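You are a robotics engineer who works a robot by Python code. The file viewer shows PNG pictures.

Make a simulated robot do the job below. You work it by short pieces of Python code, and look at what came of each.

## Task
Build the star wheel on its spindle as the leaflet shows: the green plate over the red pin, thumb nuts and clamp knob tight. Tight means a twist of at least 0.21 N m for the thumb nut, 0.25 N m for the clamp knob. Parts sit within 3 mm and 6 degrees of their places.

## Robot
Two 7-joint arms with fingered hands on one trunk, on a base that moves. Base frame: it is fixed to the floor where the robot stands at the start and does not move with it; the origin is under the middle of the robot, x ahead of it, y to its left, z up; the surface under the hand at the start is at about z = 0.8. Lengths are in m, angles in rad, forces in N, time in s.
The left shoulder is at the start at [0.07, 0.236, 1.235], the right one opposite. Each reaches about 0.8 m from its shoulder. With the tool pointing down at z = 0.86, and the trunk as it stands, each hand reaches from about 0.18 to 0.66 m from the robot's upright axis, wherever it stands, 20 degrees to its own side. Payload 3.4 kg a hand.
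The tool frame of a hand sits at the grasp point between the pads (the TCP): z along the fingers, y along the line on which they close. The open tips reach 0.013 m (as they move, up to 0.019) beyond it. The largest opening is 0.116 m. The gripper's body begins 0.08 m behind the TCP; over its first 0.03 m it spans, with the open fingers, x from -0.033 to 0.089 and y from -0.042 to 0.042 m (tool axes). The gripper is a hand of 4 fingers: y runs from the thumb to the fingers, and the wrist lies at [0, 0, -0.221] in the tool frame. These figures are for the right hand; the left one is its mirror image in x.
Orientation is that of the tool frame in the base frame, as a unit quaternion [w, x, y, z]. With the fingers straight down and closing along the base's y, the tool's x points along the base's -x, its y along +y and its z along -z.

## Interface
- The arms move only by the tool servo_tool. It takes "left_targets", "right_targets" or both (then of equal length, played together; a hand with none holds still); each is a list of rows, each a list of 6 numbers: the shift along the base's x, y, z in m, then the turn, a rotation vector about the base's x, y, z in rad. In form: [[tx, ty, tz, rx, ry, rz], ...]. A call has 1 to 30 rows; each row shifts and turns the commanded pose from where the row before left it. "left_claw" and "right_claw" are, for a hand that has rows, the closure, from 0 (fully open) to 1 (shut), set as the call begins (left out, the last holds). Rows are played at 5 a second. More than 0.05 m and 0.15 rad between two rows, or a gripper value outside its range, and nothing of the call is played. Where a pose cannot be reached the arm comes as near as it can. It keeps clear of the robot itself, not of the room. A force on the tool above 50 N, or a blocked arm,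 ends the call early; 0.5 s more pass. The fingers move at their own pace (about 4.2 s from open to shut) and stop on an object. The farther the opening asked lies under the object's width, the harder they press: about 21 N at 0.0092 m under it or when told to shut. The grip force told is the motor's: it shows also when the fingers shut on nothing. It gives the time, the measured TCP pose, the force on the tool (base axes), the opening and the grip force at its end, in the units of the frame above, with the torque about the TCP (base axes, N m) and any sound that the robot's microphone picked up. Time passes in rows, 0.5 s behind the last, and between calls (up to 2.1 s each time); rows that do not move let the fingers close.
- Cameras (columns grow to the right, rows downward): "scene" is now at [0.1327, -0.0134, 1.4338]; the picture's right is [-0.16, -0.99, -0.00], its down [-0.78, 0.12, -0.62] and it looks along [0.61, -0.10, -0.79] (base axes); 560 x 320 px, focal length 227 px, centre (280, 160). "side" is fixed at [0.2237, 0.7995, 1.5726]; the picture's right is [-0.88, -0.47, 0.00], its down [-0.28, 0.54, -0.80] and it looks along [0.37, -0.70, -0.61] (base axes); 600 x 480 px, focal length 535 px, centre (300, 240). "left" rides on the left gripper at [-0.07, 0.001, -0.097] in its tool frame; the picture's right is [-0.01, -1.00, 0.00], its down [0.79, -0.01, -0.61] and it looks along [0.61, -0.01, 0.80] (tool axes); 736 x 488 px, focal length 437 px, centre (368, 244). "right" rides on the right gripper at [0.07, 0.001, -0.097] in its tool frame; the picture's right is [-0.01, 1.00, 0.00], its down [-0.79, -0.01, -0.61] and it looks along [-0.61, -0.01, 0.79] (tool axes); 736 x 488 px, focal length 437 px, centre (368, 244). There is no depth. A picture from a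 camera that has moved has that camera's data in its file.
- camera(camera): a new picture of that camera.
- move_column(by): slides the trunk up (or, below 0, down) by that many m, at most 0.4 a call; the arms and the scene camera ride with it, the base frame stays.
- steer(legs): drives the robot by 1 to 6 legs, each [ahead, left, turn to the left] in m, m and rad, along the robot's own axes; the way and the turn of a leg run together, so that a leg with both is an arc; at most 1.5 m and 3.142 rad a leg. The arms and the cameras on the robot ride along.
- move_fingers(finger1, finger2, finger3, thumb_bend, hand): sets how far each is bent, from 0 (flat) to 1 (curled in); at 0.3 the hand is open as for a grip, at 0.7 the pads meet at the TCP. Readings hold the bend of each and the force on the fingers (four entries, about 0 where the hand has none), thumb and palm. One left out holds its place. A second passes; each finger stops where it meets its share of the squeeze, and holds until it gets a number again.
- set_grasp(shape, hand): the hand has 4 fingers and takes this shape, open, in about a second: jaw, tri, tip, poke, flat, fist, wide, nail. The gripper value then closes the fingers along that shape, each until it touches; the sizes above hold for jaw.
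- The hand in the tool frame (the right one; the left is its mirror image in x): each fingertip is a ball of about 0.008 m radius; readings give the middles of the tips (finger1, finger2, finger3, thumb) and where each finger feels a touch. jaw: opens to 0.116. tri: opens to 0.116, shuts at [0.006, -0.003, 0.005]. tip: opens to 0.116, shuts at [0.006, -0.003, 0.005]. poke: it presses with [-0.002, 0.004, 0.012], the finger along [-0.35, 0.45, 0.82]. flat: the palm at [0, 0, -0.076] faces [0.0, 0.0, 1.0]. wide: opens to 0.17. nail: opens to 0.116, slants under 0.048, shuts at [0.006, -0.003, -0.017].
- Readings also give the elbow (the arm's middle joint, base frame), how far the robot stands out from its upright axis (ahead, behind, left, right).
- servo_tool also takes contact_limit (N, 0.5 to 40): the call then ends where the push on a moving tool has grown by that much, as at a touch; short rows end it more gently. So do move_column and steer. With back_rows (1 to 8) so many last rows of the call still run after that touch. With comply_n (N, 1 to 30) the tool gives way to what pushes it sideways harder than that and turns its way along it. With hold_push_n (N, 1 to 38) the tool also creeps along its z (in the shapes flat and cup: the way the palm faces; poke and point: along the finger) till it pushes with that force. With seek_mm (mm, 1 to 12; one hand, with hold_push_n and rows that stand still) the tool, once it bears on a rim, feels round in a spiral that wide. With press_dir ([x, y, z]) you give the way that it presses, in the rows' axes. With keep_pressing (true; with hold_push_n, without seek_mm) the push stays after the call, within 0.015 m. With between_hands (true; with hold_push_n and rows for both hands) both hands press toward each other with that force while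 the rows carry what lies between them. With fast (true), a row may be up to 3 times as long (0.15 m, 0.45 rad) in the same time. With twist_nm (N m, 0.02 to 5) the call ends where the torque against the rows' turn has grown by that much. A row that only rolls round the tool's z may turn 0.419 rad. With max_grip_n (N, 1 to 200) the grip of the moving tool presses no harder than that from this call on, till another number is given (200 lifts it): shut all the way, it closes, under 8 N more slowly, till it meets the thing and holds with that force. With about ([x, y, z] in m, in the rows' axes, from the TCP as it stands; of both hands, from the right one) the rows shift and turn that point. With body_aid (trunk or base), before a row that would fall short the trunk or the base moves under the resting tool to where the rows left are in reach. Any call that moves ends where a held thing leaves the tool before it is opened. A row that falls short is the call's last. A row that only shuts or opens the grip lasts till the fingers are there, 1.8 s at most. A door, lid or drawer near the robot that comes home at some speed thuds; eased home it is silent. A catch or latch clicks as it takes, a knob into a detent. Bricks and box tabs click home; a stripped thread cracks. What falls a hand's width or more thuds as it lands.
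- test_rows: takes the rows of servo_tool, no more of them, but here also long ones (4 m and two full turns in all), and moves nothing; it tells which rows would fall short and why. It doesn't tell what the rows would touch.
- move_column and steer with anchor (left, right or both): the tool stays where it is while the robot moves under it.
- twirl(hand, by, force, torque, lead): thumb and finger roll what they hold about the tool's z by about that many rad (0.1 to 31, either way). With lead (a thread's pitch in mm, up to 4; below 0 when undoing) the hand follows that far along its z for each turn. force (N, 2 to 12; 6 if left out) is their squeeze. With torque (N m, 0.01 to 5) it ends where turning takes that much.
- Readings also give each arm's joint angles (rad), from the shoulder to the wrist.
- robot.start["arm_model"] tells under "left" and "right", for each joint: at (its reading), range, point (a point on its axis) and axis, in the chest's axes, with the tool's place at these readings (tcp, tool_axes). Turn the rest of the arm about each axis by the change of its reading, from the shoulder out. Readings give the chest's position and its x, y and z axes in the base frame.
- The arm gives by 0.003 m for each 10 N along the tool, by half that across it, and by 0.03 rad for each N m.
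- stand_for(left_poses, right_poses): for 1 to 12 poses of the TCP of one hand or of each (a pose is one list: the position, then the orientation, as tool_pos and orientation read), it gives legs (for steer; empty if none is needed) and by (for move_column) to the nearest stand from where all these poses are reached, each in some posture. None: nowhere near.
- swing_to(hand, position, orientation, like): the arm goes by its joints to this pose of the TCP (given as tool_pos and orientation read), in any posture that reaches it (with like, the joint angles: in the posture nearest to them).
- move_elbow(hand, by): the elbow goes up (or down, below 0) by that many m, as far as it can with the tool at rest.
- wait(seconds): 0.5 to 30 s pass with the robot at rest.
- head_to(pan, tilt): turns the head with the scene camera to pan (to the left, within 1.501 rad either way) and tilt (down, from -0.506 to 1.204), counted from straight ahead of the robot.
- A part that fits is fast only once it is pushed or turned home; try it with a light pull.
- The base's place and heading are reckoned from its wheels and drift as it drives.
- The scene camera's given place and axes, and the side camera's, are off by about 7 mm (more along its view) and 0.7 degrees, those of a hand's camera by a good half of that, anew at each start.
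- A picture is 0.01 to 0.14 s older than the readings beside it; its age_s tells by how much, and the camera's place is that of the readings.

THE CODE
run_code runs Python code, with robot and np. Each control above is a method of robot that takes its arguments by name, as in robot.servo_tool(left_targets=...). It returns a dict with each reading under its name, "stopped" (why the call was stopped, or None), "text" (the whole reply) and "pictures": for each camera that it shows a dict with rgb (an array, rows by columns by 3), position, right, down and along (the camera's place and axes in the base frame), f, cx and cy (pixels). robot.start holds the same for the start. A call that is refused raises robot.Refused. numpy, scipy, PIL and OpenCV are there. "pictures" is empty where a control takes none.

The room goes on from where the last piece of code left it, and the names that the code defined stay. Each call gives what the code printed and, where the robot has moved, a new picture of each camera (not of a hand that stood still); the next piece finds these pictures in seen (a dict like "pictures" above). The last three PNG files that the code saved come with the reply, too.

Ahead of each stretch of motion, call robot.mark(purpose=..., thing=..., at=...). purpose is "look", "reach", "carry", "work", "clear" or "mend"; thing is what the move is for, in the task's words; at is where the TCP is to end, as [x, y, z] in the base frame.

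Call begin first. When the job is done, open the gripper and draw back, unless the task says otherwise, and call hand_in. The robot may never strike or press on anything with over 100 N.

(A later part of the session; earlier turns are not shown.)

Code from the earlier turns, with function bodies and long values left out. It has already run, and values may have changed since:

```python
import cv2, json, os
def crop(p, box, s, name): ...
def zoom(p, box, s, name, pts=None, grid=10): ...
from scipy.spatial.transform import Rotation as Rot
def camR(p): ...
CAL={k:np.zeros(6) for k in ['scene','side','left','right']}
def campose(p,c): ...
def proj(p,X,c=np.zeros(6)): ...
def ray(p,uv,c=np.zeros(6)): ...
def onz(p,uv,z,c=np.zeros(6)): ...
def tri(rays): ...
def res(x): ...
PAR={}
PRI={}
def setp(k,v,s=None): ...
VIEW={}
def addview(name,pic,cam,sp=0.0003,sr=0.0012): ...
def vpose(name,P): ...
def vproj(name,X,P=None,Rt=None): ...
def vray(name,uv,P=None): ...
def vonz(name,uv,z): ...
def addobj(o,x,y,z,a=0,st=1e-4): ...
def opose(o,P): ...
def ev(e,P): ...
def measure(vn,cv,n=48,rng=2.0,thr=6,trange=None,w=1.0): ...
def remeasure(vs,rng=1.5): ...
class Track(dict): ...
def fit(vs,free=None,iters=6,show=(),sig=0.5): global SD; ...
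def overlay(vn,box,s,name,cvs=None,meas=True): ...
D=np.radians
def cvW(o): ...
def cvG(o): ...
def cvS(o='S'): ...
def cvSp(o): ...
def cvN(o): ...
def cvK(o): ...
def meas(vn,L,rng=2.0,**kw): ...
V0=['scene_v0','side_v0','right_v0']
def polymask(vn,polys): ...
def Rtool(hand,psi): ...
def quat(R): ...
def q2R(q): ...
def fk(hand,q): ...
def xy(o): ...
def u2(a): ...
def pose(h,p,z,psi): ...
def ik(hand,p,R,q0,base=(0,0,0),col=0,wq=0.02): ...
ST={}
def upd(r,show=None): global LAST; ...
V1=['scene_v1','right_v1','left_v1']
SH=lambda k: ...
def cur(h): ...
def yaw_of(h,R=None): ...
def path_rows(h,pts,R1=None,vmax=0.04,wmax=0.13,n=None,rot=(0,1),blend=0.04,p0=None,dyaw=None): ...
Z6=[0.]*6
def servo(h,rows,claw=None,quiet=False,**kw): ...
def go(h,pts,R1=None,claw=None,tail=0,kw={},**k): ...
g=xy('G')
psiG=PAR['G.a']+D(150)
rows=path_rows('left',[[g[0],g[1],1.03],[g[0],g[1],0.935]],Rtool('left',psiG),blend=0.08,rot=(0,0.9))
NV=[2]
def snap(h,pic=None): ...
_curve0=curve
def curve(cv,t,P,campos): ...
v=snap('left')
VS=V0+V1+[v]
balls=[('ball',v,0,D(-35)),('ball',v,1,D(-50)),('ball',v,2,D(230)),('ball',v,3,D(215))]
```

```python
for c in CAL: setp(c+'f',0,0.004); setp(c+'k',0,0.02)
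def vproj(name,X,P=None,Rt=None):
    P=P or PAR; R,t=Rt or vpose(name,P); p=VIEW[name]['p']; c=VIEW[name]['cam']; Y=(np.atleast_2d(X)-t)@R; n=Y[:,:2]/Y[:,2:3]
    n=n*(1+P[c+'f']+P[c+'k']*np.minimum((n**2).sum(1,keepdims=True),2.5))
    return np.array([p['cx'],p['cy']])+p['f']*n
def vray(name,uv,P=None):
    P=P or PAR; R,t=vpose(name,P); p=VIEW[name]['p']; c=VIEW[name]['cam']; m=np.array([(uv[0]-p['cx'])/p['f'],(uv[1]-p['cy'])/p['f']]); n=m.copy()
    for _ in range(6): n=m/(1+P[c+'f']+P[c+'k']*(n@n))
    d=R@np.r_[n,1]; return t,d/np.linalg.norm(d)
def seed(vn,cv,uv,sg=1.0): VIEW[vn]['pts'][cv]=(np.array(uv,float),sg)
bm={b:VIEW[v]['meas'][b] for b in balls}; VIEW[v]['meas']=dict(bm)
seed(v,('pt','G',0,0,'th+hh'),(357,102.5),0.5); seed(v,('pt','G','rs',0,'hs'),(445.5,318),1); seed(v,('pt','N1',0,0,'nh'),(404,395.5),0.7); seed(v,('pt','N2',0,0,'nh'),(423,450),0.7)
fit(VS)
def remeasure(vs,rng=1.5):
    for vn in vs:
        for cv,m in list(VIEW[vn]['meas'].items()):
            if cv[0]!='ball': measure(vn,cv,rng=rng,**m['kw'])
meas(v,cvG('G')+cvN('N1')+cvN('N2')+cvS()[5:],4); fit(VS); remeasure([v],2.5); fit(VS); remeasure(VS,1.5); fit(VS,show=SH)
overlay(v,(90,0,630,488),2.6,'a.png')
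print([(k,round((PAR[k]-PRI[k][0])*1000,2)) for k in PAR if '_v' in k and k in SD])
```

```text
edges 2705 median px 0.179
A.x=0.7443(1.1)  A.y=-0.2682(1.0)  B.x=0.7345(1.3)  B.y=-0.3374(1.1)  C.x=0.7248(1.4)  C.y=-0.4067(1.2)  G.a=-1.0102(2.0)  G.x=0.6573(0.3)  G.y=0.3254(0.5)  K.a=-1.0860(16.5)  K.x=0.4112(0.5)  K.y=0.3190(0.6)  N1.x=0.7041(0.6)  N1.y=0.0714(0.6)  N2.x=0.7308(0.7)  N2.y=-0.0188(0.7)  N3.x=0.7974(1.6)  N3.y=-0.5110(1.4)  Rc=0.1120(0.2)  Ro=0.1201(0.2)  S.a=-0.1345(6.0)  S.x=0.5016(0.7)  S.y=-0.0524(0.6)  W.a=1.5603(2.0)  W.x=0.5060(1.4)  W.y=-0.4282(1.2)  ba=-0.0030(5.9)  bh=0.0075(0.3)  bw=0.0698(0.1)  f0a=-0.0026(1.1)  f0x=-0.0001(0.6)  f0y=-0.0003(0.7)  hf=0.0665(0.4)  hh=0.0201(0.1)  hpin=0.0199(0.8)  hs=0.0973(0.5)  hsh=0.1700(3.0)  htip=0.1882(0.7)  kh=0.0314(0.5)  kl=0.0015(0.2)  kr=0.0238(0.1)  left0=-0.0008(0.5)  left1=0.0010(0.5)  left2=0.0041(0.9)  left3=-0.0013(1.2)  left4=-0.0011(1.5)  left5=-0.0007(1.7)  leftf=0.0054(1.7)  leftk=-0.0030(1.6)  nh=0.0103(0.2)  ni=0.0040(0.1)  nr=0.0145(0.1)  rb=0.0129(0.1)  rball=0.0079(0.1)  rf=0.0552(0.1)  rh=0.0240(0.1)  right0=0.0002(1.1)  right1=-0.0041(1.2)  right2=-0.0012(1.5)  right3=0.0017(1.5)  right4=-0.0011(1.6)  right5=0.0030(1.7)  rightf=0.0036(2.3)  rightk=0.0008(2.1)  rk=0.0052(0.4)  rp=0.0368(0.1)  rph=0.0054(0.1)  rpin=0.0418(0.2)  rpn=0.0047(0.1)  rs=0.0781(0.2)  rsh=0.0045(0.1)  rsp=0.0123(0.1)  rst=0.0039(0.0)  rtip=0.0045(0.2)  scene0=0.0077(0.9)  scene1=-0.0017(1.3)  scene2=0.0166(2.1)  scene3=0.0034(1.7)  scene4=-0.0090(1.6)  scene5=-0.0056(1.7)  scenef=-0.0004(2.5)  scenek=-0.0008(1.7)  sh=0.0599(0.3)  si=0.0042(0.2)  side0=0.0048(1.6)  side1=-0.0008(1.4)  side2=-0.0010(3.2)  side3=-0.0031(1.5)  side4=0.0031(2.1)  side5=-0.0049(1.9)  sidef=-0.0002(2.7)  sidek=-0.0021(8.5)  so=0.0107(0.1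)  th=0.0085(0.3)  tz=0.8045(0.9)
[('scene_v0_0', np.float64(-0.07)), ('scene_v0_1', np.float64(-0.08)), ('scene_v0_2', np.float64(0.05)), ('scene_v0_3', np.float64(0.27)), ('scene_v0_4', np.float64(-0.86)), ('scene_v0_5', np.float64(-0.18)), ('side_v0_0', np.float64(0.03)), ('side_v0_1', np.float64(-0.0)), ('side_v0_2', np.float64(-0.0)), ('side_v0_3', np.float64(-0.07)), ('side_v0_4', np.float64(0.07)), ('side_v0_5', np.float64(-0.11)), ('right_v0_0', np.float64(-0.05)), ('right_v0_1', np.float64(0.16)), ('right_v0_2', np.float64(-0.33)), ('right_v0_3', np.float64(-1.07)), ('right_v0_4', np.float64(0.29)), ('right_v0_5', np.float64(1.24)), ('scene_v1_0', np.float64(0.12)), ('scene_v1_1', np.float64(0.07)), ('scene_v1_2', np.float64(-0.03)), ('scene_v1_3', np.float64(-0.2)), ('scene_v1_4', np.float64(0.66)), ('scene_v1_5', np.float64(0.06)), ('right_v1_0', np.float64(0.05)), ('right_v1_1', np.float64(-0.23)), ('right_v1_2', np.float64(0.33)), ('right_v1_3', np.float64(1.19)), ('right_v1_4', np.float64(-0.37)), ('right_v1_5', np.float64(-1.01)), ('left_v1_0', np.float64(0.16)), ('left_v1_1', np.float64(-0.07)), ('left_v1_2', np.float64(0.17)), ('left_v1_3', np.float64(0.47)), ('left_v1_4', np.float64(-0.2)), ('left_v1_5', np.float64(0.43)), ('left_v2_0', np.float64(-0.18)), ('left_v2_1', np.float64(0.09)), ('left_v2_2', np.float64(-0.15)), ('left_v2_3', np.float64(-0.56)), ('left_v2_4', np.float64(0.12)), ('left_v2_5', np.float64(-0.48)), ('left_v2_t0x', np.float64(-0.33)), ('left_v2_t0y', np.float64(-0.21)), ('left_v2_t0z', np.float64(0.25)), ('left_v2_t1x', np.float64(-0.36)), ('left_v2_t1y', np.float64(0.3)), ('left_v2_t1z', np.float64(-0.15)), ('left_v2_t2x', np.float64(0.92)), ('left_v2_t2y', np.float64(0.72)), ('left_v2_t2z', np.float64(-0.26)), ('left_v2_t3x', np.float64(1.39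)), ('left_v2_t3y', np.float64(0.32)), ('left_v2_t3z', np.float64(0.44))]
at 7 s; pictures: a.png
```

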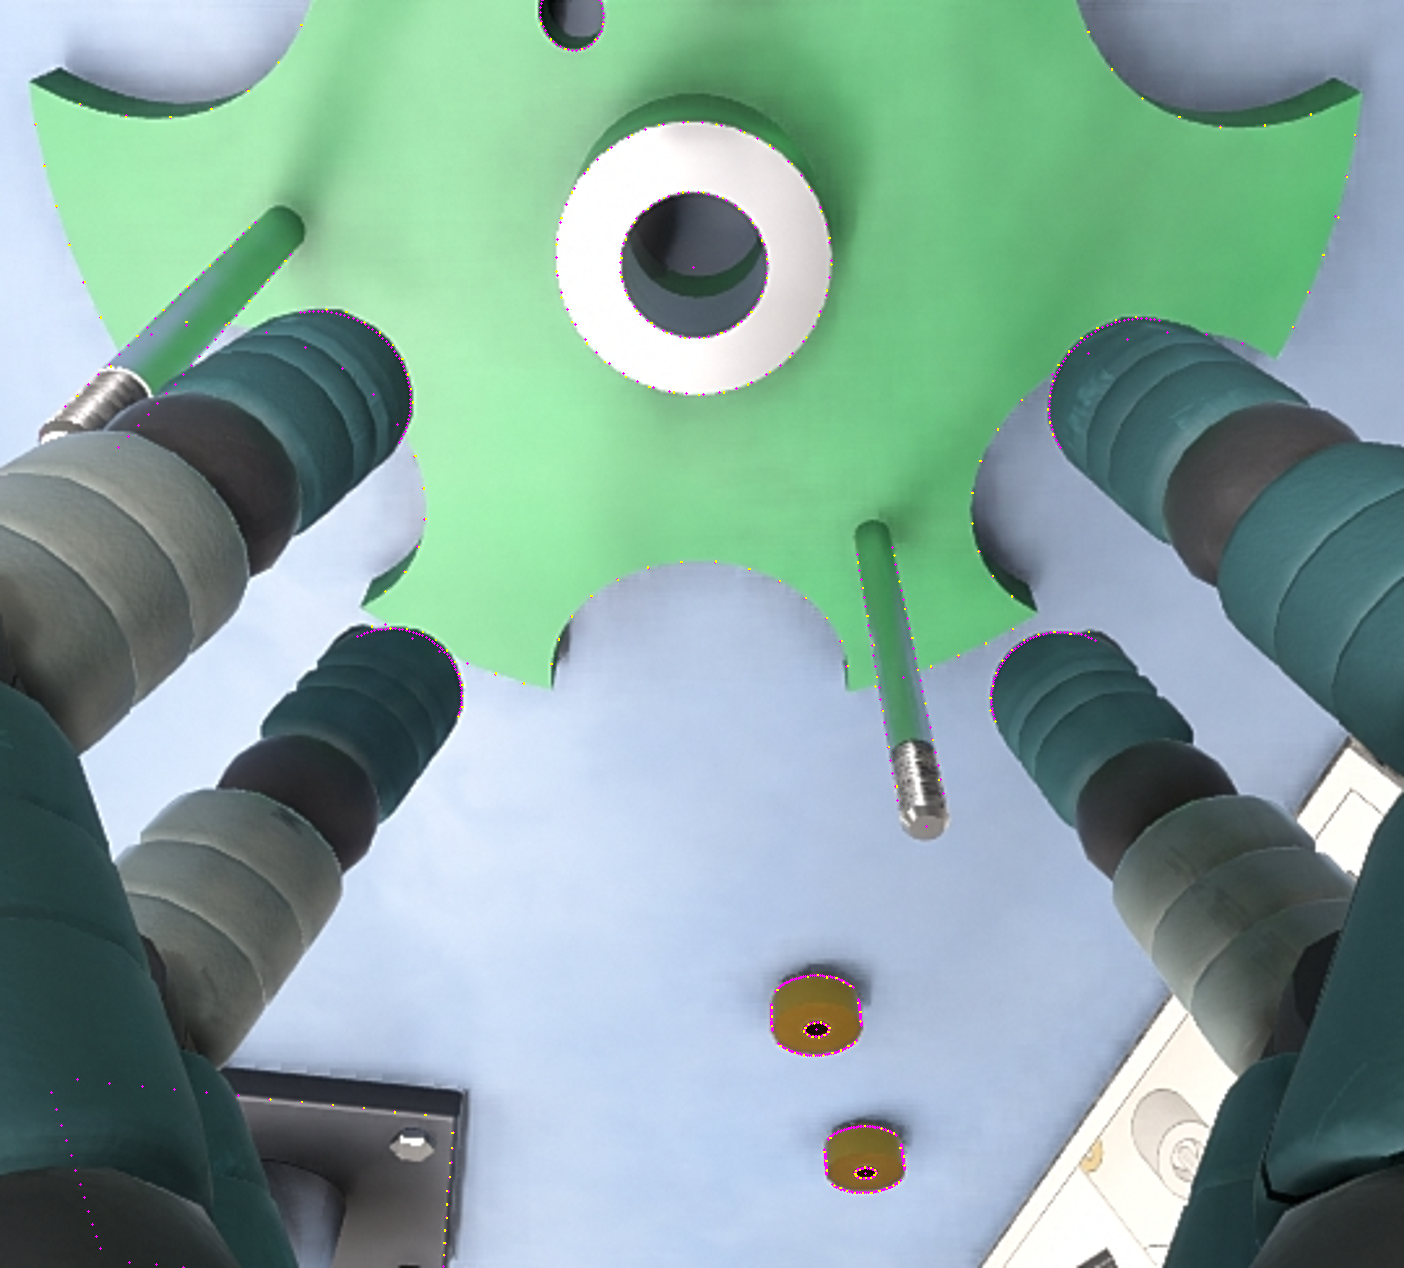

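```python
for c in CAL: PRI[c+'f']=(0,0.0007); PRI[c+'k']=(0,0.0005)
fit(VS); g=xy('G'); zt=PAR['tz']+PAR['th']+PAR['hh']; print(g,zt,[round(PAR[f'left{i}'],4) for i in range(6)])
psiG=PAR['G.a']+D(150)
r=go('left',[[g[0],g[1],0.89],[g[0],g[1],zt-0.001]],Rtool('left',psiG),claw=0.55,vmax=0.025)
print(ST['left_fingertips'])
```

```text
[0.6575 0.3255] 0.8331121936710048 [np.float64(-0.0007), np.float64(0.0011), np.float64(0.0049), np.float64(-0.0007), np.float64(-0.0005), np.float64(-0.0014)]
t 8.8 stop: None | pos [0.6558, 0.3277, 0.8325] q [0.002, 0.722, -0.692, 0.0] F [0.6, 0.2, -0.3] T [-0.01, -0.02, 0.01] w 0.0523 g 0.0 ff [0.0, 0.1, 0.0, 0.1, 0.1, 0.0] q [1.466, 1.04, -2.002, 1.424, -1.548, 1.047, 0.431]
  >> ["left joints allow a turn about the tool's z of: [3.316, -2.443]"]
[[-0.0192, 0.0333, 0.0057], [0.0193, 0.0334, 0.005], [0.0185, -0.0336, 0.0046], [-0.0187, -0.0342, 0.0038]]
at 9 s; pictures: scene, left, side
```

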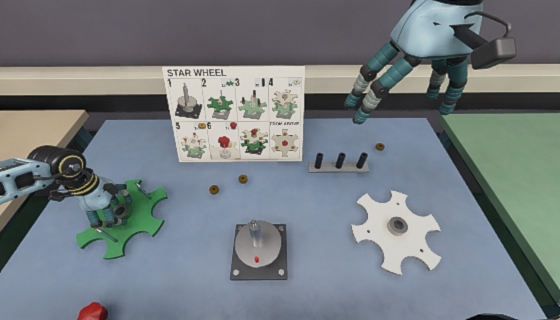

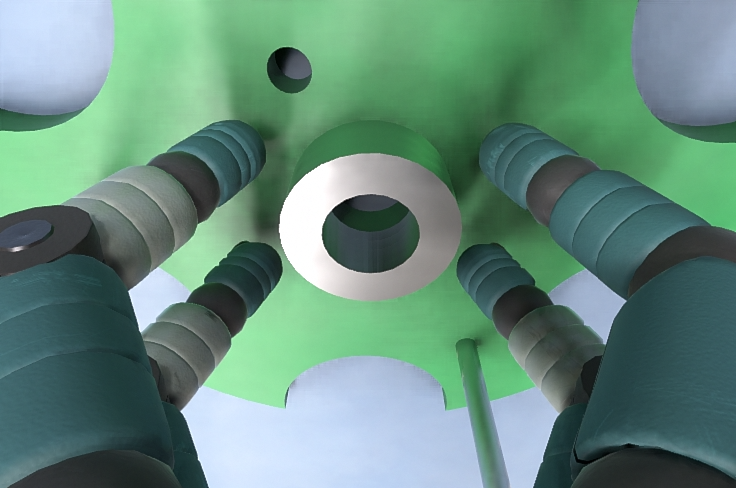

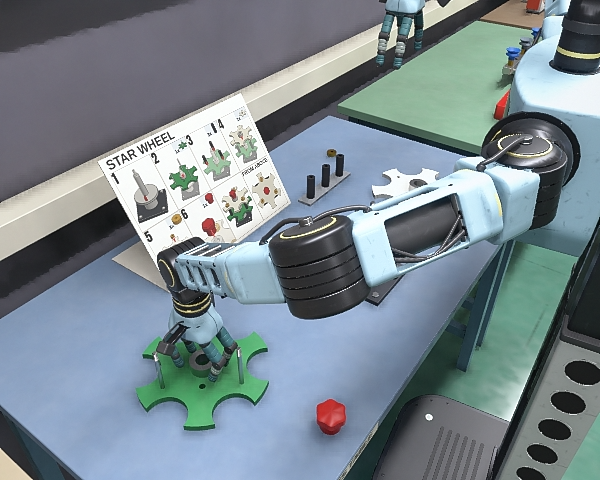

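```python
def automask(vn,extra=[]):
    """mask the fingers: a chain of balls from each tip to its knuckle"""
    V=VIEW[vn]; p,R=V['tool']; m=np.zeros(V['img'].shape[:2],np.uint8); Rc_,tc=vpose(vn,PAR)
    for tp in V['tips']:
        sg=np.sign(tp[1]); kn=np.array([np.sign(tp[0])*0.019,sg*(0.042+0.33*abs(tp[1])),-0.043]); bs=np.array([kn[0],sg*0.03,-0.085])
        for a,b,r0,r1 in[(tp,kn,0.0095,0.0135),(kn,bs,0.0135,0.014)]:
            for t in np.linspace(0,1,25):
                w=p+R@(a+(b-a)*t); dz=(w-tc)@Rc_[:,2]
                if dz>0.015:
                    q=vproj(vn,w)[0]; cv2.circle(m,(int(q[0]),int(q[1])),int(V['p']['f']*(r0+(r1-r0)*t)/dz*1.08),1,-1)
    for pl in extra: cv2.fillPoly(m,[np.array(pl,np.int32)],1)
    V['mask']=m>0
def mballs(vn,dirs,rng=7):
    m=VIEW[vn]['mask']; VIEW[vn]['mask']=None
    for i,a in dirs.items(): measure(vn,('ball',vn,i,D(a)),n=12,rng=rng)
    VIEW[vn]['mask']=m
def truetool(vn):
    """tool pose by the picture"""
    V=VIEW[vn]; c=np.array([PAR[f"{V['cam']}{i}"] for i in range(6)]); R0=V['R']@Rot.from_rotvec(c[3:]).as_matrix(); t0=np.array(V['p']['position'])+V['R']@c[:3]
    R,t=vpose(vn,PAR); Q=R@R0.T; return t+Q@(V['tool'][0]-t0), Q@V['tool'][1]
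def loosen(vn,sp=0.0008,sr=0.003):
    for i in range(6): PRI[f'{vn}_{i}']=(0,sp if i<3 else sr)
addview.__defaults__=(0.0008,0.003)
for vn in VS: loosen(vn)
v2=v; v=snap('left'); automask(v)
seed(v,('pt','G',0,0,'th+hh'),(370.3,235.5),1); seed(v,('pt','G','rpin',np.pi,'th'),(289.5,70.5),1); seed(v,('pt','G','rs',0,'th'),(466.5,345),2)
VS.append(v); fit(VS); meas(v,cvG('G'),6); fit(VS); VIEW[v]['pts']={}; remeasure([v],2.5); mballs(v,{0:-35,1:-50,2:230,3:215}); 
measure(v,('back','G',0,0,0,'rb'),n=16,rng=6,trange=lambda t:abs(t-.5)<.3); measure(v,('back','G','rpin',np.pi,0,'rph'),n=16,rng=4); fit(VS); remeasure([v],1.5); fit(VS,show=SH)
overlay(v,(0,0,736,488),2,'a.png')
for vn in[v2,v]:
    V=VIEW[vn]; print(vn,V['tool'][0],truetool(vn)[0],np.degrees(yaw_of('left',V['tool'][1])),np.degrees(yaw_of('left',truetool(vn)[1])),V['tool'][1][:,2],truetool(vn)[1][:,2],'cam in tool',V['tool'][1].T@(V['p']['position']-V['tool'][0]),V['tool'][1].T@V['R'][:,2],V['tool'][1].T@V['R'][:,0])
```

```text
edges 2863 median px 0.181
A.x=0.7442(1.2)  A.y=-0.2681(1.2)  B.x=0.7345(1.4)  B.y=-0.3373(1.3)  C.x=0.7248(1.5)  C.y=-0.4066(1.4)  G.a=-1.0091(2.1)  G.x=0.6568(0.3)  G.y=0.3251(0.4)  K.a=-1.0855(16.5)  K.x=0.4109(0.5)  K.y=0.3185(0.6)  N1.x=0.7037(0.6)  N1.y=0.0715(0.7)  N2.x=0.7305(0.7)  N2.y=-0.0187(0.8)  N3.x=0.7973(1.7)  N3.y=-0.5107(1.6)  Rc=0.1119(0.2)  Ro=0.1200(0.2)  S.a=-0.1309(5.7)  S.x=0.5016(0.8)  S.y=-0.0527(0.8)  W.a=1.5612(2.1)  W.x=0.5062(1.6)  W.y=-0.4282(1.4)  ba=-0.0068(5.6)  bh=0.0074(0.3)  bw=0.0698(0.1)  f0a=-0.0014(2.0)  f0x=-0.0004(1.0)  f0y=-0.0011(1.1)  hf=0.0662(0.4)  hh=0.0202(0.1)  hpin=0.0200(0.8)  hs=0.0971(0.5)  hsh=0.1700(3.0)  htip=0.1879(0.7)  kh=0.0313(0.5)  kl=0.0015(0.2)  kr=0.0238(0.1)  left0=-0.0012(0.6)  left1=0.0007(0.6)  left2=0.0055(0.9)  left3=-0.0010(1.7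)  left4=0.0000(2.0)  left5=-0.0018(2.1)  leftf=0.0005(0.7)  leftk=-0.0002(0.5)  nh=0.0103(0.2)  ni=0.0040(0.1)  nr=0.0145(0.1)  rb=0.0129(0.0)  rball=0.0078(0.1)  rf=0.0552(0.1)  rh=0.0240(0.1)  right0=-0.0002(1.3)  right1=-0.0042(1.3)  right2=0.0009(1.4)  right3=0.0014(2.2)  right4=-0.0003(2.3)  right5=0.0027(2.4)  rightf=0.0004(0.7)  rightk=-0.0000(0.5)  rk=0.0051(0.4)  rp=0.0367(0.1)  rph=0.0056(0.0)  rpin=0.0420(0.1)  rpn=0.0047(0.1)  rs=0.0780(0.2)  rsh=0.0045(0.1)  rsp=0.0123(0.1)  rst=0.0039(0.0)  rtip=0.0046(0.2)  scene0=0.0080(1.2)  scene1=-0.0018(1.4)  scene2=0.0168(1.5)  scene3=0.0027(2.5)  scene4=-0.0090(2.4)  scene5=-0.0054(2.5)  scenef=-0.0001(0.7)  scenek=-0.0000(0.5)  sh=0.0599(0.3)  si=0.0042(0.2)  side0=0.0041(2.1)  side1=-0.0007(1.5)  side2=-0.0004(2.1)  side3=-0.0028(2.9)  side4=0.0033(3.3)  side5=-0.0044(3.2)  sidef=-0.0000(0.7)  sidek=-0.0000(0.5)  so=0.0107(0.1)  th=0.0084(0.3)  tz=0.8043(0.7)
left_v2 [0.6627 0.3286 0.9358] [0.6622 0.3282 0.9362] 91.78257275671726 91.78562339554233 [-0.0043  0.0013 -1.    ] [-0.0049  0.0013 -1.    ] cam in tool [-0.0708  0.     -0.0979] [ 0.606  -0.0091  0.7954] [-0.0126 -0.9999 -0.0019]
left_v3 [0.6558 0.3277 0.8325] [0.6554 0.3285 0.8328] 92.43108544385278 92.53636586354469 [-0.0028 -0.0029 -1.    ] [-0.0024 -0.0036 -1.    ] cam in tool [-0.0691 -0.001  -0.0975] [ 0.6047 -0.0063  0.7964] [-0.0082 -1.     -0.0017]
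at 9 s; pictures: a.png
```

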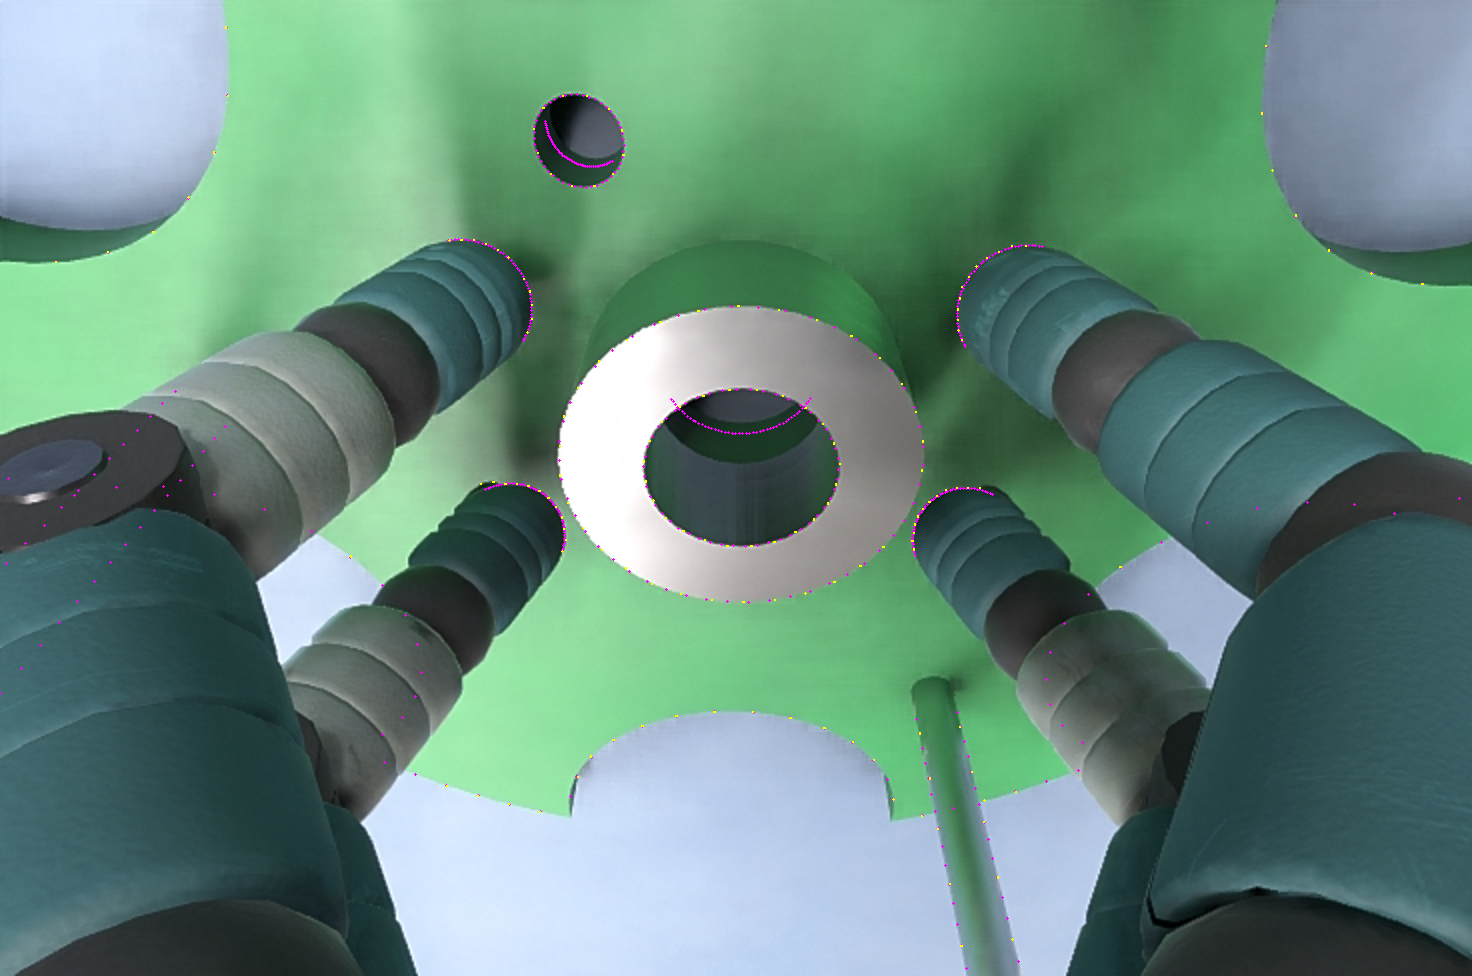

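```python
MT={'left':np.array([-0.0702,0.0007,-0.0974]),'right':np.array([0.0697,0.001,-0.0974])}
def avgR(Rs):
    u,s_,vt=np.linalg.svd(sum(Rs)); return u@vt
VIEW['left_v0']['tool']=(np.array(robot.start['left_tool_pos']),q2R(robot.start['left_orientation']))
VIEW['right_v0']['tool']=(np.array(robot.start['right_tool_pos']),q2R(robot.start['right_orientation']))
VIEW['left_v1']['tool']=(np.array([0.5758,0.0131,1.2594]),q2R([0,-0.001,1,-0.001])); VIEW['right_v1']['tool']=(np.array([0.5547,-0.293,1.2075]),q2R([-0.001,0,1,0.001]))
MR={h:avgR([V['tool'][1].T@V['R'] for V in VIEW.values() if V['cam']==h]) for h in['left','right']}
print(MR)
def rebase(vn):
    V=VIEW[vn]; h=V['cam']; p,R=V['tool']; V['raw']=(p,R,np.array(V['p']['position']),V['R'])
    R2=avgR([R,V['R']@MR[h].T]); p2=(p+np.array(V['p']['position'])-R2@MT[h])/2
    V['tool']=(p2,R2); V['R']=R2@MR[h]; V['p']=dict(V['p'],position=p2+R2@MT[h])
    if 'tips' in V:
        for i,tp in enumerate(V['tips']):
            for j,c in enumerate('xyz'): setp(f'{vn}_t{i}{c}',tp[j],0.0006)
    for i in range(6): setp(f'{vn}_{i}',0,0.0005 if i<3 else 0.0015)
def truetool(vn,P=None):
    P=P or PAR; p,R=VIEW[vn]['tool']; e=np.array([P[f'{vn}_{i}'] for i in range(6)]); p=p+e[:3]; R=Rot.from_rotvec(e[3:]).as_matrix()@R
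    if VIEW[vn].get('frame'):
        f=VIEW[vn]['frame']; Q=Rot.from_rotvec([0,0,P[f+'a']]).as_matrix(); R=Q@R; p=Q@p+np.array([P[f+'x'],P[f+'y'],0])
    return p,R
_vpose0=vpose
def vpose(name,P):
    h=VIEW[name]['cam']
    if h not in MT: return _vpose0(name,P)
    p,R=truetool(name,P); c=np.array([P[f'{h}{i}'] for i in range(6)])
    return R@MR[h]@Rot.from_rotvec(c[3:]).as_matrix(), p+R@(MT[h]+MR[h]@c[:3])
def tipw(vn,i,P=None):
    P=P or PAR; p,R=truetool(vn,P); return p+R@np.array([P[f'{vn}_t{i}{a}'] for a in 'xyz'])
def curve(cv,t,P,campos):
    if cv[0]=='ball':
        _,vn,i,an=cv; c=tipw(vn,i,P); d=c-campos; L=np.linalg.norm(d); d/=L; R=VIEW[vn]['R']
        e=R[:,0]*np.cos(an)+R[:,1]*np.sin(an); e-=d*(e@d); e/=np.linalg.norm(e); f=np.cross(d,e); b=(np.asarray(t)-0.5)*2.4; r=P['rball']
        return c-d*r*r/L+r*np.sqrt(1-r*r/L/L)*(np.cos(b)[:,None]*e+np.sin(b)[:,None]*f)
    return _curve0(cv,t,P,campos)
def snap(h,pic=None):
    vn=f'{h}_v{NV[0]}'; NV[0]+=1; addview(vn,pic or seen[h],h)
    if h in MT:
        V=VIEW[vn]; V['tool']=cur(h); V['tips']=np.array(ST[h+'_fingertips']); rebase(vn); automask(vn)
    if h=='side':
        VIEW[vn]['frame']='f0'; loosen(vn,1e-5,1e-5)
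    return vn
loosen('side_v0',1e-5,1e-5)
VIEW['right_v1']['tips']=np.array(robot.start['right_fingertips']); VIEW['left_v1']['tips']=np.array(robot.start['left_fingertips'])
for vn in VIEW:
    if VIEW[vn]['cam'] in MT: rebase(vn)
setp('th',0.010,0.0003); PAR['tz']-=0.0016
fit(VS); mballs('right_v1',{0:240,1:245,2:-65,3:-60},12); mballs('left_v1',{0:-60,1:-65,2:245,3:240},9)
measure(v,('back','G',0,0,0,'rb'),n=16,rng=6,trange=lambda t:abs(t-.5)<.3); measure(v,('back','G','rpin',np.pi,0,'rph'),n=16,rng=4)
fit(VS); fit(VS,show=SH)
for vn in[v2,v]:
    print(vn,VIEW[vn]['tool'][0],truetool(vn)[0],np.degrees(yaw_of('left',truetool(vn)[1])),truetool(vn)[1][:,2])
print([ (tipw(v,i)-np.r_[xy('G'),PAR['tz']+PAR['th']+PAR['hh']]) for i in range(4)])
overlay('right_v1',(30,120,700,320),2.2,'a.png')
```

```text
{'left': array([[-0.0096,  0.7952,  0.6063],
       [-1.    , -0.0077, -0.0057],
       [ 0.0001, -0.6063,  0.7952]]), 'right': array([[-0.0093, -0.7928, -0.6094],
       [ 1.    , -0.007 , -0.0062],
       [ 0.0007, -0.6094,  0.7928]])}
edges 2983 median px 0.18
A.x=0.7436(0.7)  A.y=-0.2692(0.6)  B.x=0.7337(0.8)  B.y=-0.3385(0.6)  C.x=0.7239(0.8)  C.y=-0.4078(0.7)  G.a=-1.0106(1.3)  G.x=0.6574(0.4)  G.y=0.3253(0.4)  K.a=-1.0874(16.4)  K.x=0.4112(0.5)  K.y=0.3191(0.5)  N1.x=0.7041(0.4)  N1.y=0.0706(0.5)  N2.x=0.7307(0.5)  N2.y=-0.0196(0.5)  N3.x=0.7968(1.1)  N3.y=-0.5127(0.9)  Rc=0.1119(0.2)  Ro=0.1201(0.1)  S.a=-0.1317(5.5)  S.x=0.5013(0.5)  S.y=-0.0531(0.4)  W.a=1.5589(1.4)  W.x=0.5049(0.8)  W.y=-0.4288(0.7)  ba=-0.0072(5.7)  bh=0.0081(0.2)  bw=0.0699(0.1)  f0a=-0.0017(1.5)  f0x=0.0003(0.7)  f0y=-0.0005(0.9)  hf=0.0674(0.3)  hh=0.0202(0.1)  hpin=0.0202(0.8)  hs=0.0986(0.5)  hsh=0.1700(3.0)  htip=0.1892(0.6)  kh=0.0326(0.4)  kl=0.0015(0.2)  kr=0.0238(0.1)  left0=-0.0003(0.2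)  left1=0.0010(0.2)  left2=0.0052(0.4)  left3=-0.0004(1.0)  left4=-0.0008(1.2)  left5=-0.0008(1.2)  leftf=0.0007(0.6)  leftk=-0.0002(0.5)  nh=0.0107(0.2)  ni=0.0040(0.1)  nr=0.0144(0.1)  rb=0.0129(0.0)  rball=0.0077(0.1)  rf=0.0552(0.1)  rh=0.0240(0.0)  right0=0.0004(0.4)  right1=-0.0047(0.4)  right2=-0.0004(0.5)  right3=0.0016(1.4)  right4=-0.0030(1.5)  right5=0.0043(1.4)  rightf=0.0007(0.7)  rightk=0.0000(0.5)  rk=0.0061(0.4)  rp=0.0368(0.1)  rph=0.0056(0.0)  rpin=0.0420(0.1)  rpn=0.0047(0.1)  rs=0.0780(0.1)  rsh=0.0045(0.1)  rsp=0.0123(0.1)  rst=0.0039(0.0)  rtip=0.0046(0.2)  scene0=0.0088(0.9)  scene1=-0.0015(1.2)  scene2=0.0156(1.0)  scene3=0.0025(2.5)  scene4=-0.0088(2.2)  scene5=-0.0037(2.3)  scenef=-0.0002(0.7)  scenek=0.0000(0.5)  sh=0.0600(0.3)  si=0.0042(0.2)  side0=0.0031(1.8)  side1=-0.0011(1.2)  side2=-0.0014(1.4)  side3=-0.0035(0.9)  side4=0.0057(1.5)  side5=-0.0041(1.2)  sidef=-0.0001(0.7)  sidek=0.0000(0.5)  so=0.0107(0.1)  th=0.0099(0.2)  tz=0.8028(0.5)
left_v2 [0.6631 0.3289 0.936 ] [0.6632 0.3288 0.9363] 91.9422680036184 [-0.0031  0.0029 -1.    ]
left_v3 [0.6567 0.3273 0.8325] [0.657  0.3277 0.8324] 92.44331623098866 [-0.0011 -0.0019 -1.    ]
[array([-0.0348,  0.0195, -0.0057]), array([-0.0332, -0.0178, -0.0058]), array([ 0.0343, -0.0144, -0.0051]), array([ 0.0331,  0.0229, -0.0045])]
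at 9 s; pictures: a.png
```

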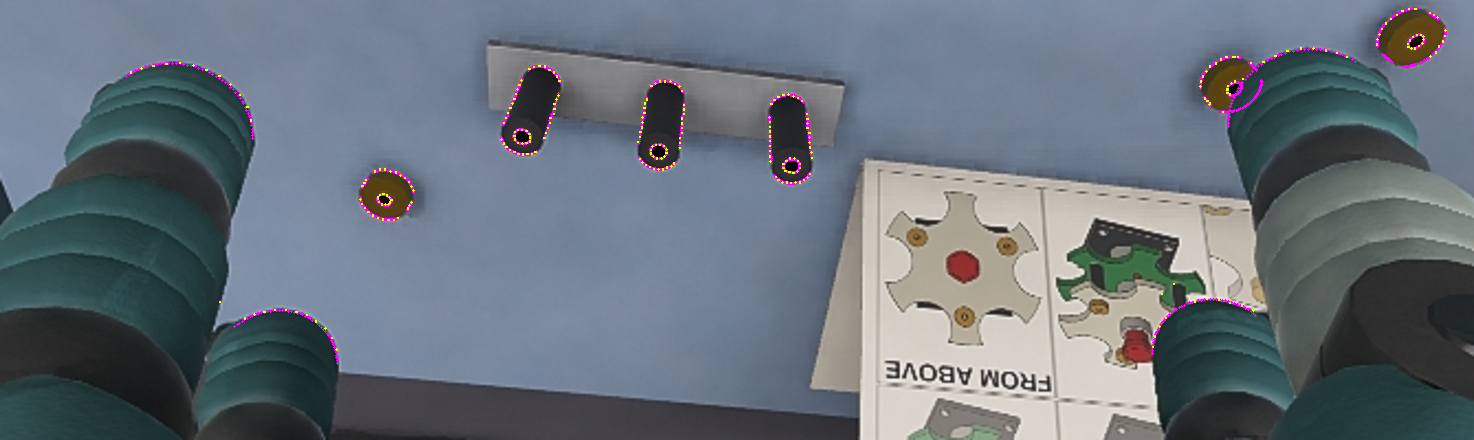

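```python
r=servo('left',[[0.0002,-0.0024,-0.0008,0,0,0]]+[Z6]*5,1.0)
print(r['text'])
```

```text
t 10.5 stop: None | pos [0.6562, 0.3262, 0.8301] q [0.002, 0.723, -0.691, 0.0] F [0.1, -0.2, -0.8] T [-0.06, 0.05, 0.1] w 0.0281 g 20.9 ff [19.5, 17.6, 20.0, 0.0, 16.5, 0.1] q [1.464, 1.035, -2.002, 1.428, -1.552, 1.044, 0.442]
  >> ['left_mean force: [-0.13, 0.02, -0.08]', 'right_mean force: [-0.24, -0.04, -0.26]', "left joints allow a turn about the tool's z of: [3.316, -2.443]"]
clock: 10.5
left_tool_pos: [0.6562, 0.3262, 0.8301]
left_orientation: [0.002, 0.723, -0.691, 0.0]
left_ft_force: [0.1, -0.2, -0.8]
left_mean force: [-0.13, 0.02, -0.08]
left_ft_torque: [-0.06, 0.05, 0.1]
left_gripper_width: 0.0281
left_grasp_force: 20.9
left_shape: jaw
left_bend: [0.62, 0.62, 0.62, 0.6]
left_finger forces: [19.5, 17.6, 20.0, 0.0, 16.5, 0.1]
left_fingertips: [[-0.0189, 0.0201, 0.0041], [0.0192, 0.0201, 0.0042], [0.0189, -0.0198, 0.0043], [-0.0192, -0.0189, 0.0024]]
left_touch: [[-0.0163, 0.0163, 0.0037], [0.0157, 0.0174, 0.0044], [0.0164, -0.016, 0.0045], [-0.0158, -0.0159, 0.0028]]
left_joint angles: [1.464, 1.035, -2.002, 1.428, -1.552, 1.044, 0.442]
left_elbow: [0.4005, 0.401, 1.2057]
right_tool_pos: [0.5563, -0.2912, 1.2082]
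right_orientation: [-0.002, 0.0, 1.0, 0.0]
right_ft_force: [0.8, -0.7, -0.8]
right_mean force: [-0.24, -0.04, -0.26]
right_ft_torque: [0.0, 0.05, 0.01]
right_gripper_width: 0.1161
right_grasp_force: 0.1
right_shape: jaw
right_bend: [0.3, 0.3, 0.3, 0.3]
right_finger forces: [0.0, 0.0, 0.1, 0.0, 0.1, 0.1]
right_fingertips: [[0.0197, 0.0659, 0.0054], [-0.0191, 0.0657, 0.0048], [-0.0186, -0.0663, 0.0054], [0.0192, -0.0658, 0.0051]]
right_joint angles: [-0.175, 2.407, 0.548, 1.969, -0.717, 1.466, 2.243]
right_elbow: [0.3059, -0.4663, 1.4421]
left joints allow a turn about the tool's z of: [3.316, -2.443]
trunk travel left (down, up): [-0.742, 0.198]
robot x, y, heading: [0.1714, -0.0562, 0.002]
stands out: [0.545, 0.263, 0.527, 0.485]
chest position: [0.1765, -0.0568, 1.2339]
chest axes: [[1.0, 0.0023, -0.0026], [-0.0023, 1.0, -0.0005], [0.0026, 0.0005, 1.0]]
head pan, tilt: [-0.157, 0.906]
at 11 s; pictures: scene, left, side
```

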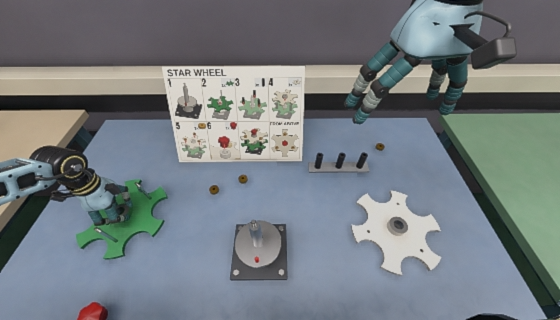

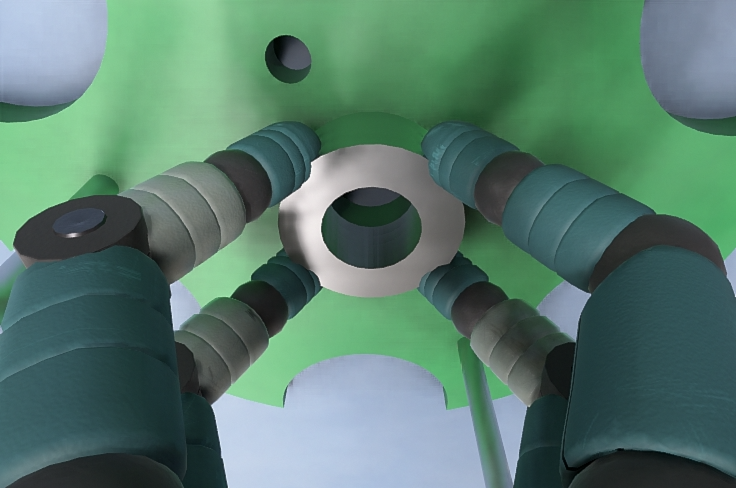

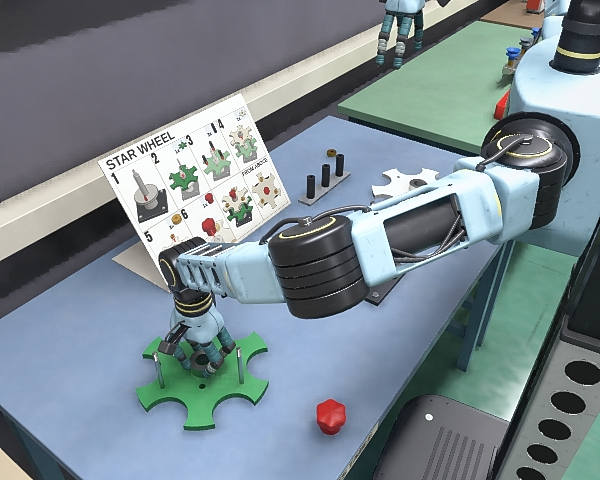

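```python
setp('ba',0,0.002); PAR['S.a']=-0.139; fit(VS)
s=xy('S'); p,R=cur('left'); psi=yaw_of('left')+PAR['S.a']-PAR['G.a']; print(s,PAR['S.a'],np.degrees(psi))
rows=path_rows('left',[[p[0],p[1],0.93],[0.59,0.17,1.045],[s[0],s[1],1.045],[s[0],s[1],1.03]],Rtool('left',psi),vmax=0.033,rot=(0.12,0.9),blend=[0.05,0.08,0.03])
print(len(rows),robot.test_rows(left_targets=rows)['text'])
robot.mark(purpose='carry',thing='green plate',at=[s[0],s[1],0.92])
r=servo('left',rows)
```

```text
[ 0.5013 -0.0531] -0.13728051240899428 142.63083173109572
22 every row is in reach
left fingertips at the last pose, as now bent (base frame): [[0.474, -0.058, 1.027], [0.504, -0.082, 1.027], [0.529, -0.05, 1.027], [0.498, -0.027, 1.028]]
t 16.5 stop: None | pos [0.5016, -0.0547, 1.0324] q [-0.002, 0.947, -0.323, 0.001] F [-0.4, 0.0, -7.3] T [0.04, -0.03, -0.03] w 0.0274 g 21.0 ff [20.6, 17.2, 21.4, 0.0, 16.4, 0.0] q [1.868, 0.347, -1.759, 2.058, -1.363, 1.372, 2.574]
  >> ["left joints allow a turn about the tool's z of: [5.585, -1.396]"]
at 16 s; pictures: scene, left, side
```

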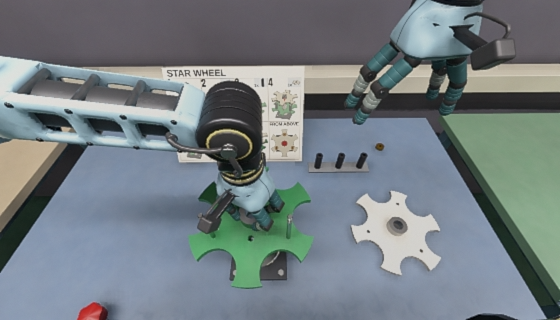

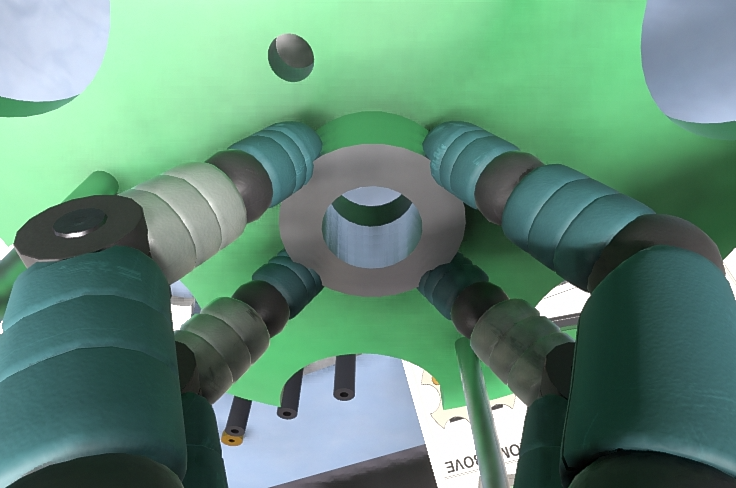

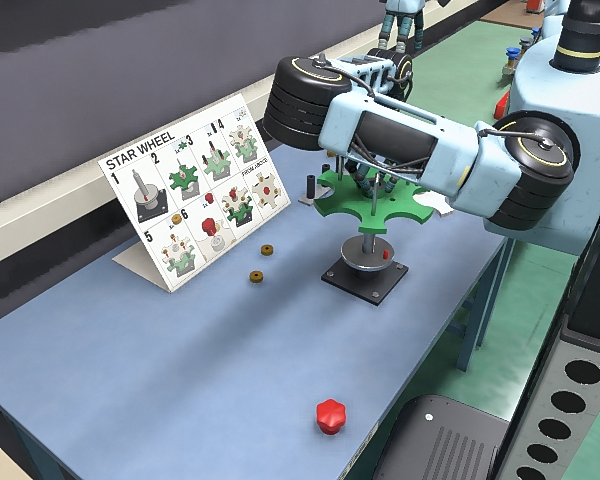

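```python
def local(vs,objs):
    return lambda k: any(k.startswith(x+'_') for x in vs) or any(k.startswith(o+'.') for o in objs)
def report(o,ref='S'):
    R,T=opose(o,PAR); print(o,'bottom',T,'off mm',(T[:2]-xy(ref))*1000,'axis',R[:,2],'turn deg',np.degrees(PAR[o+'.a']-PAR[ref+'.a']))
v=snap('left'); vs=snap('scene'); vd=snap('side')
p,R=truetool(v); addobj('G1',p[0],p[1],p[2]-0.028,PAR['S.a'],st=0.05)
seed(v,('pt','G1',0,0,'th+hh'),(372,229.5),1); seed(v,('pt','G1','rpin',np.pi,'th'),(291,58),1); seed(v,('pt','G1','rs',0,'th'),(467,344),2)
fit([v],local([],['G1'])); meas(v,cvG('G1'),7); fit([v],local([],['G1'])); VIEW[v]['pts']={}; remeasure([v],3); fit([v],local([],['G1'])); remeasure([v],1.5); fit([v],local([],['G1'])); report('G1')
meas(v,cvSp('A')[:2]+cvSp('B')[:2]+cvSp('C')[:2],3)
polymask(vs,[[(196,215),(215,190),(215,150),(275,150),(286,205),(272,235),(225,225),(212,238),(197,233)]])
polymask(vd,[[(315,140),(322,150),(400,182),(485,220),(500,150)],[(335,150),(345,178),(362,202),(396,196),(400,170)]])
meas(vs,cvG('G1')[:1]+cvW('W')[:3]+cvK('K')+cvSp('A')[2:]+cvSp('B')[2:]+cvSp('C')[2:],2); measure(vs,('sq','S','bh','bw','ba'),48,1.5,trange=lambda t:(t>0.42)&(t<0.83))
meas(vd,cvG('G1')[:1],2)
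L=[v,vs,vd]; fit(L,local(L,['G1'])); remeasure(L,1.5); fit(L,local(L,['G1'])); report('G1')
VS+=L; fit(VS); report('G1'); print(xy('S'),truetool(v)[0],truetool(v)[1][:,2],VIEW[v]['tool'][0])
overlay(v,(0,0,736,488),2,'a.png'); overlay(vs,(170,140,450,300),5,'b.png'); overlay(vd,(290,140,460,310),6,'c.png')
```

```text
G1 bottom [ 0.5027 -0.0539  1.0032] off mm [ 1.4112 -0.8043] axis [-0.0012 -0.004   1.    ] turn deg -1.1660186354995392
G1 bottom [ 0.5029 -0.0552  1.0033] off mm [ 1.681 -2.037] axis [-0.0015 -0.0038  1.    ] turn deg -1.2460258780118278
G1 bottom [ 0.5028 -0.0548  1.0033] off mm [ 1.8236 -2.1867] axis [-0.0013 -0.004   1.    ] turn deg -1.1927595980995347
[ 0.501  -0.0526] [ 0.5028 -0.0556  1.0316] [ 0.0029  0.0022 -1.    ] [ 0.5026 -0.0548  1.0315]
at 16 s; pictures: a.png, b.png, c.png
```

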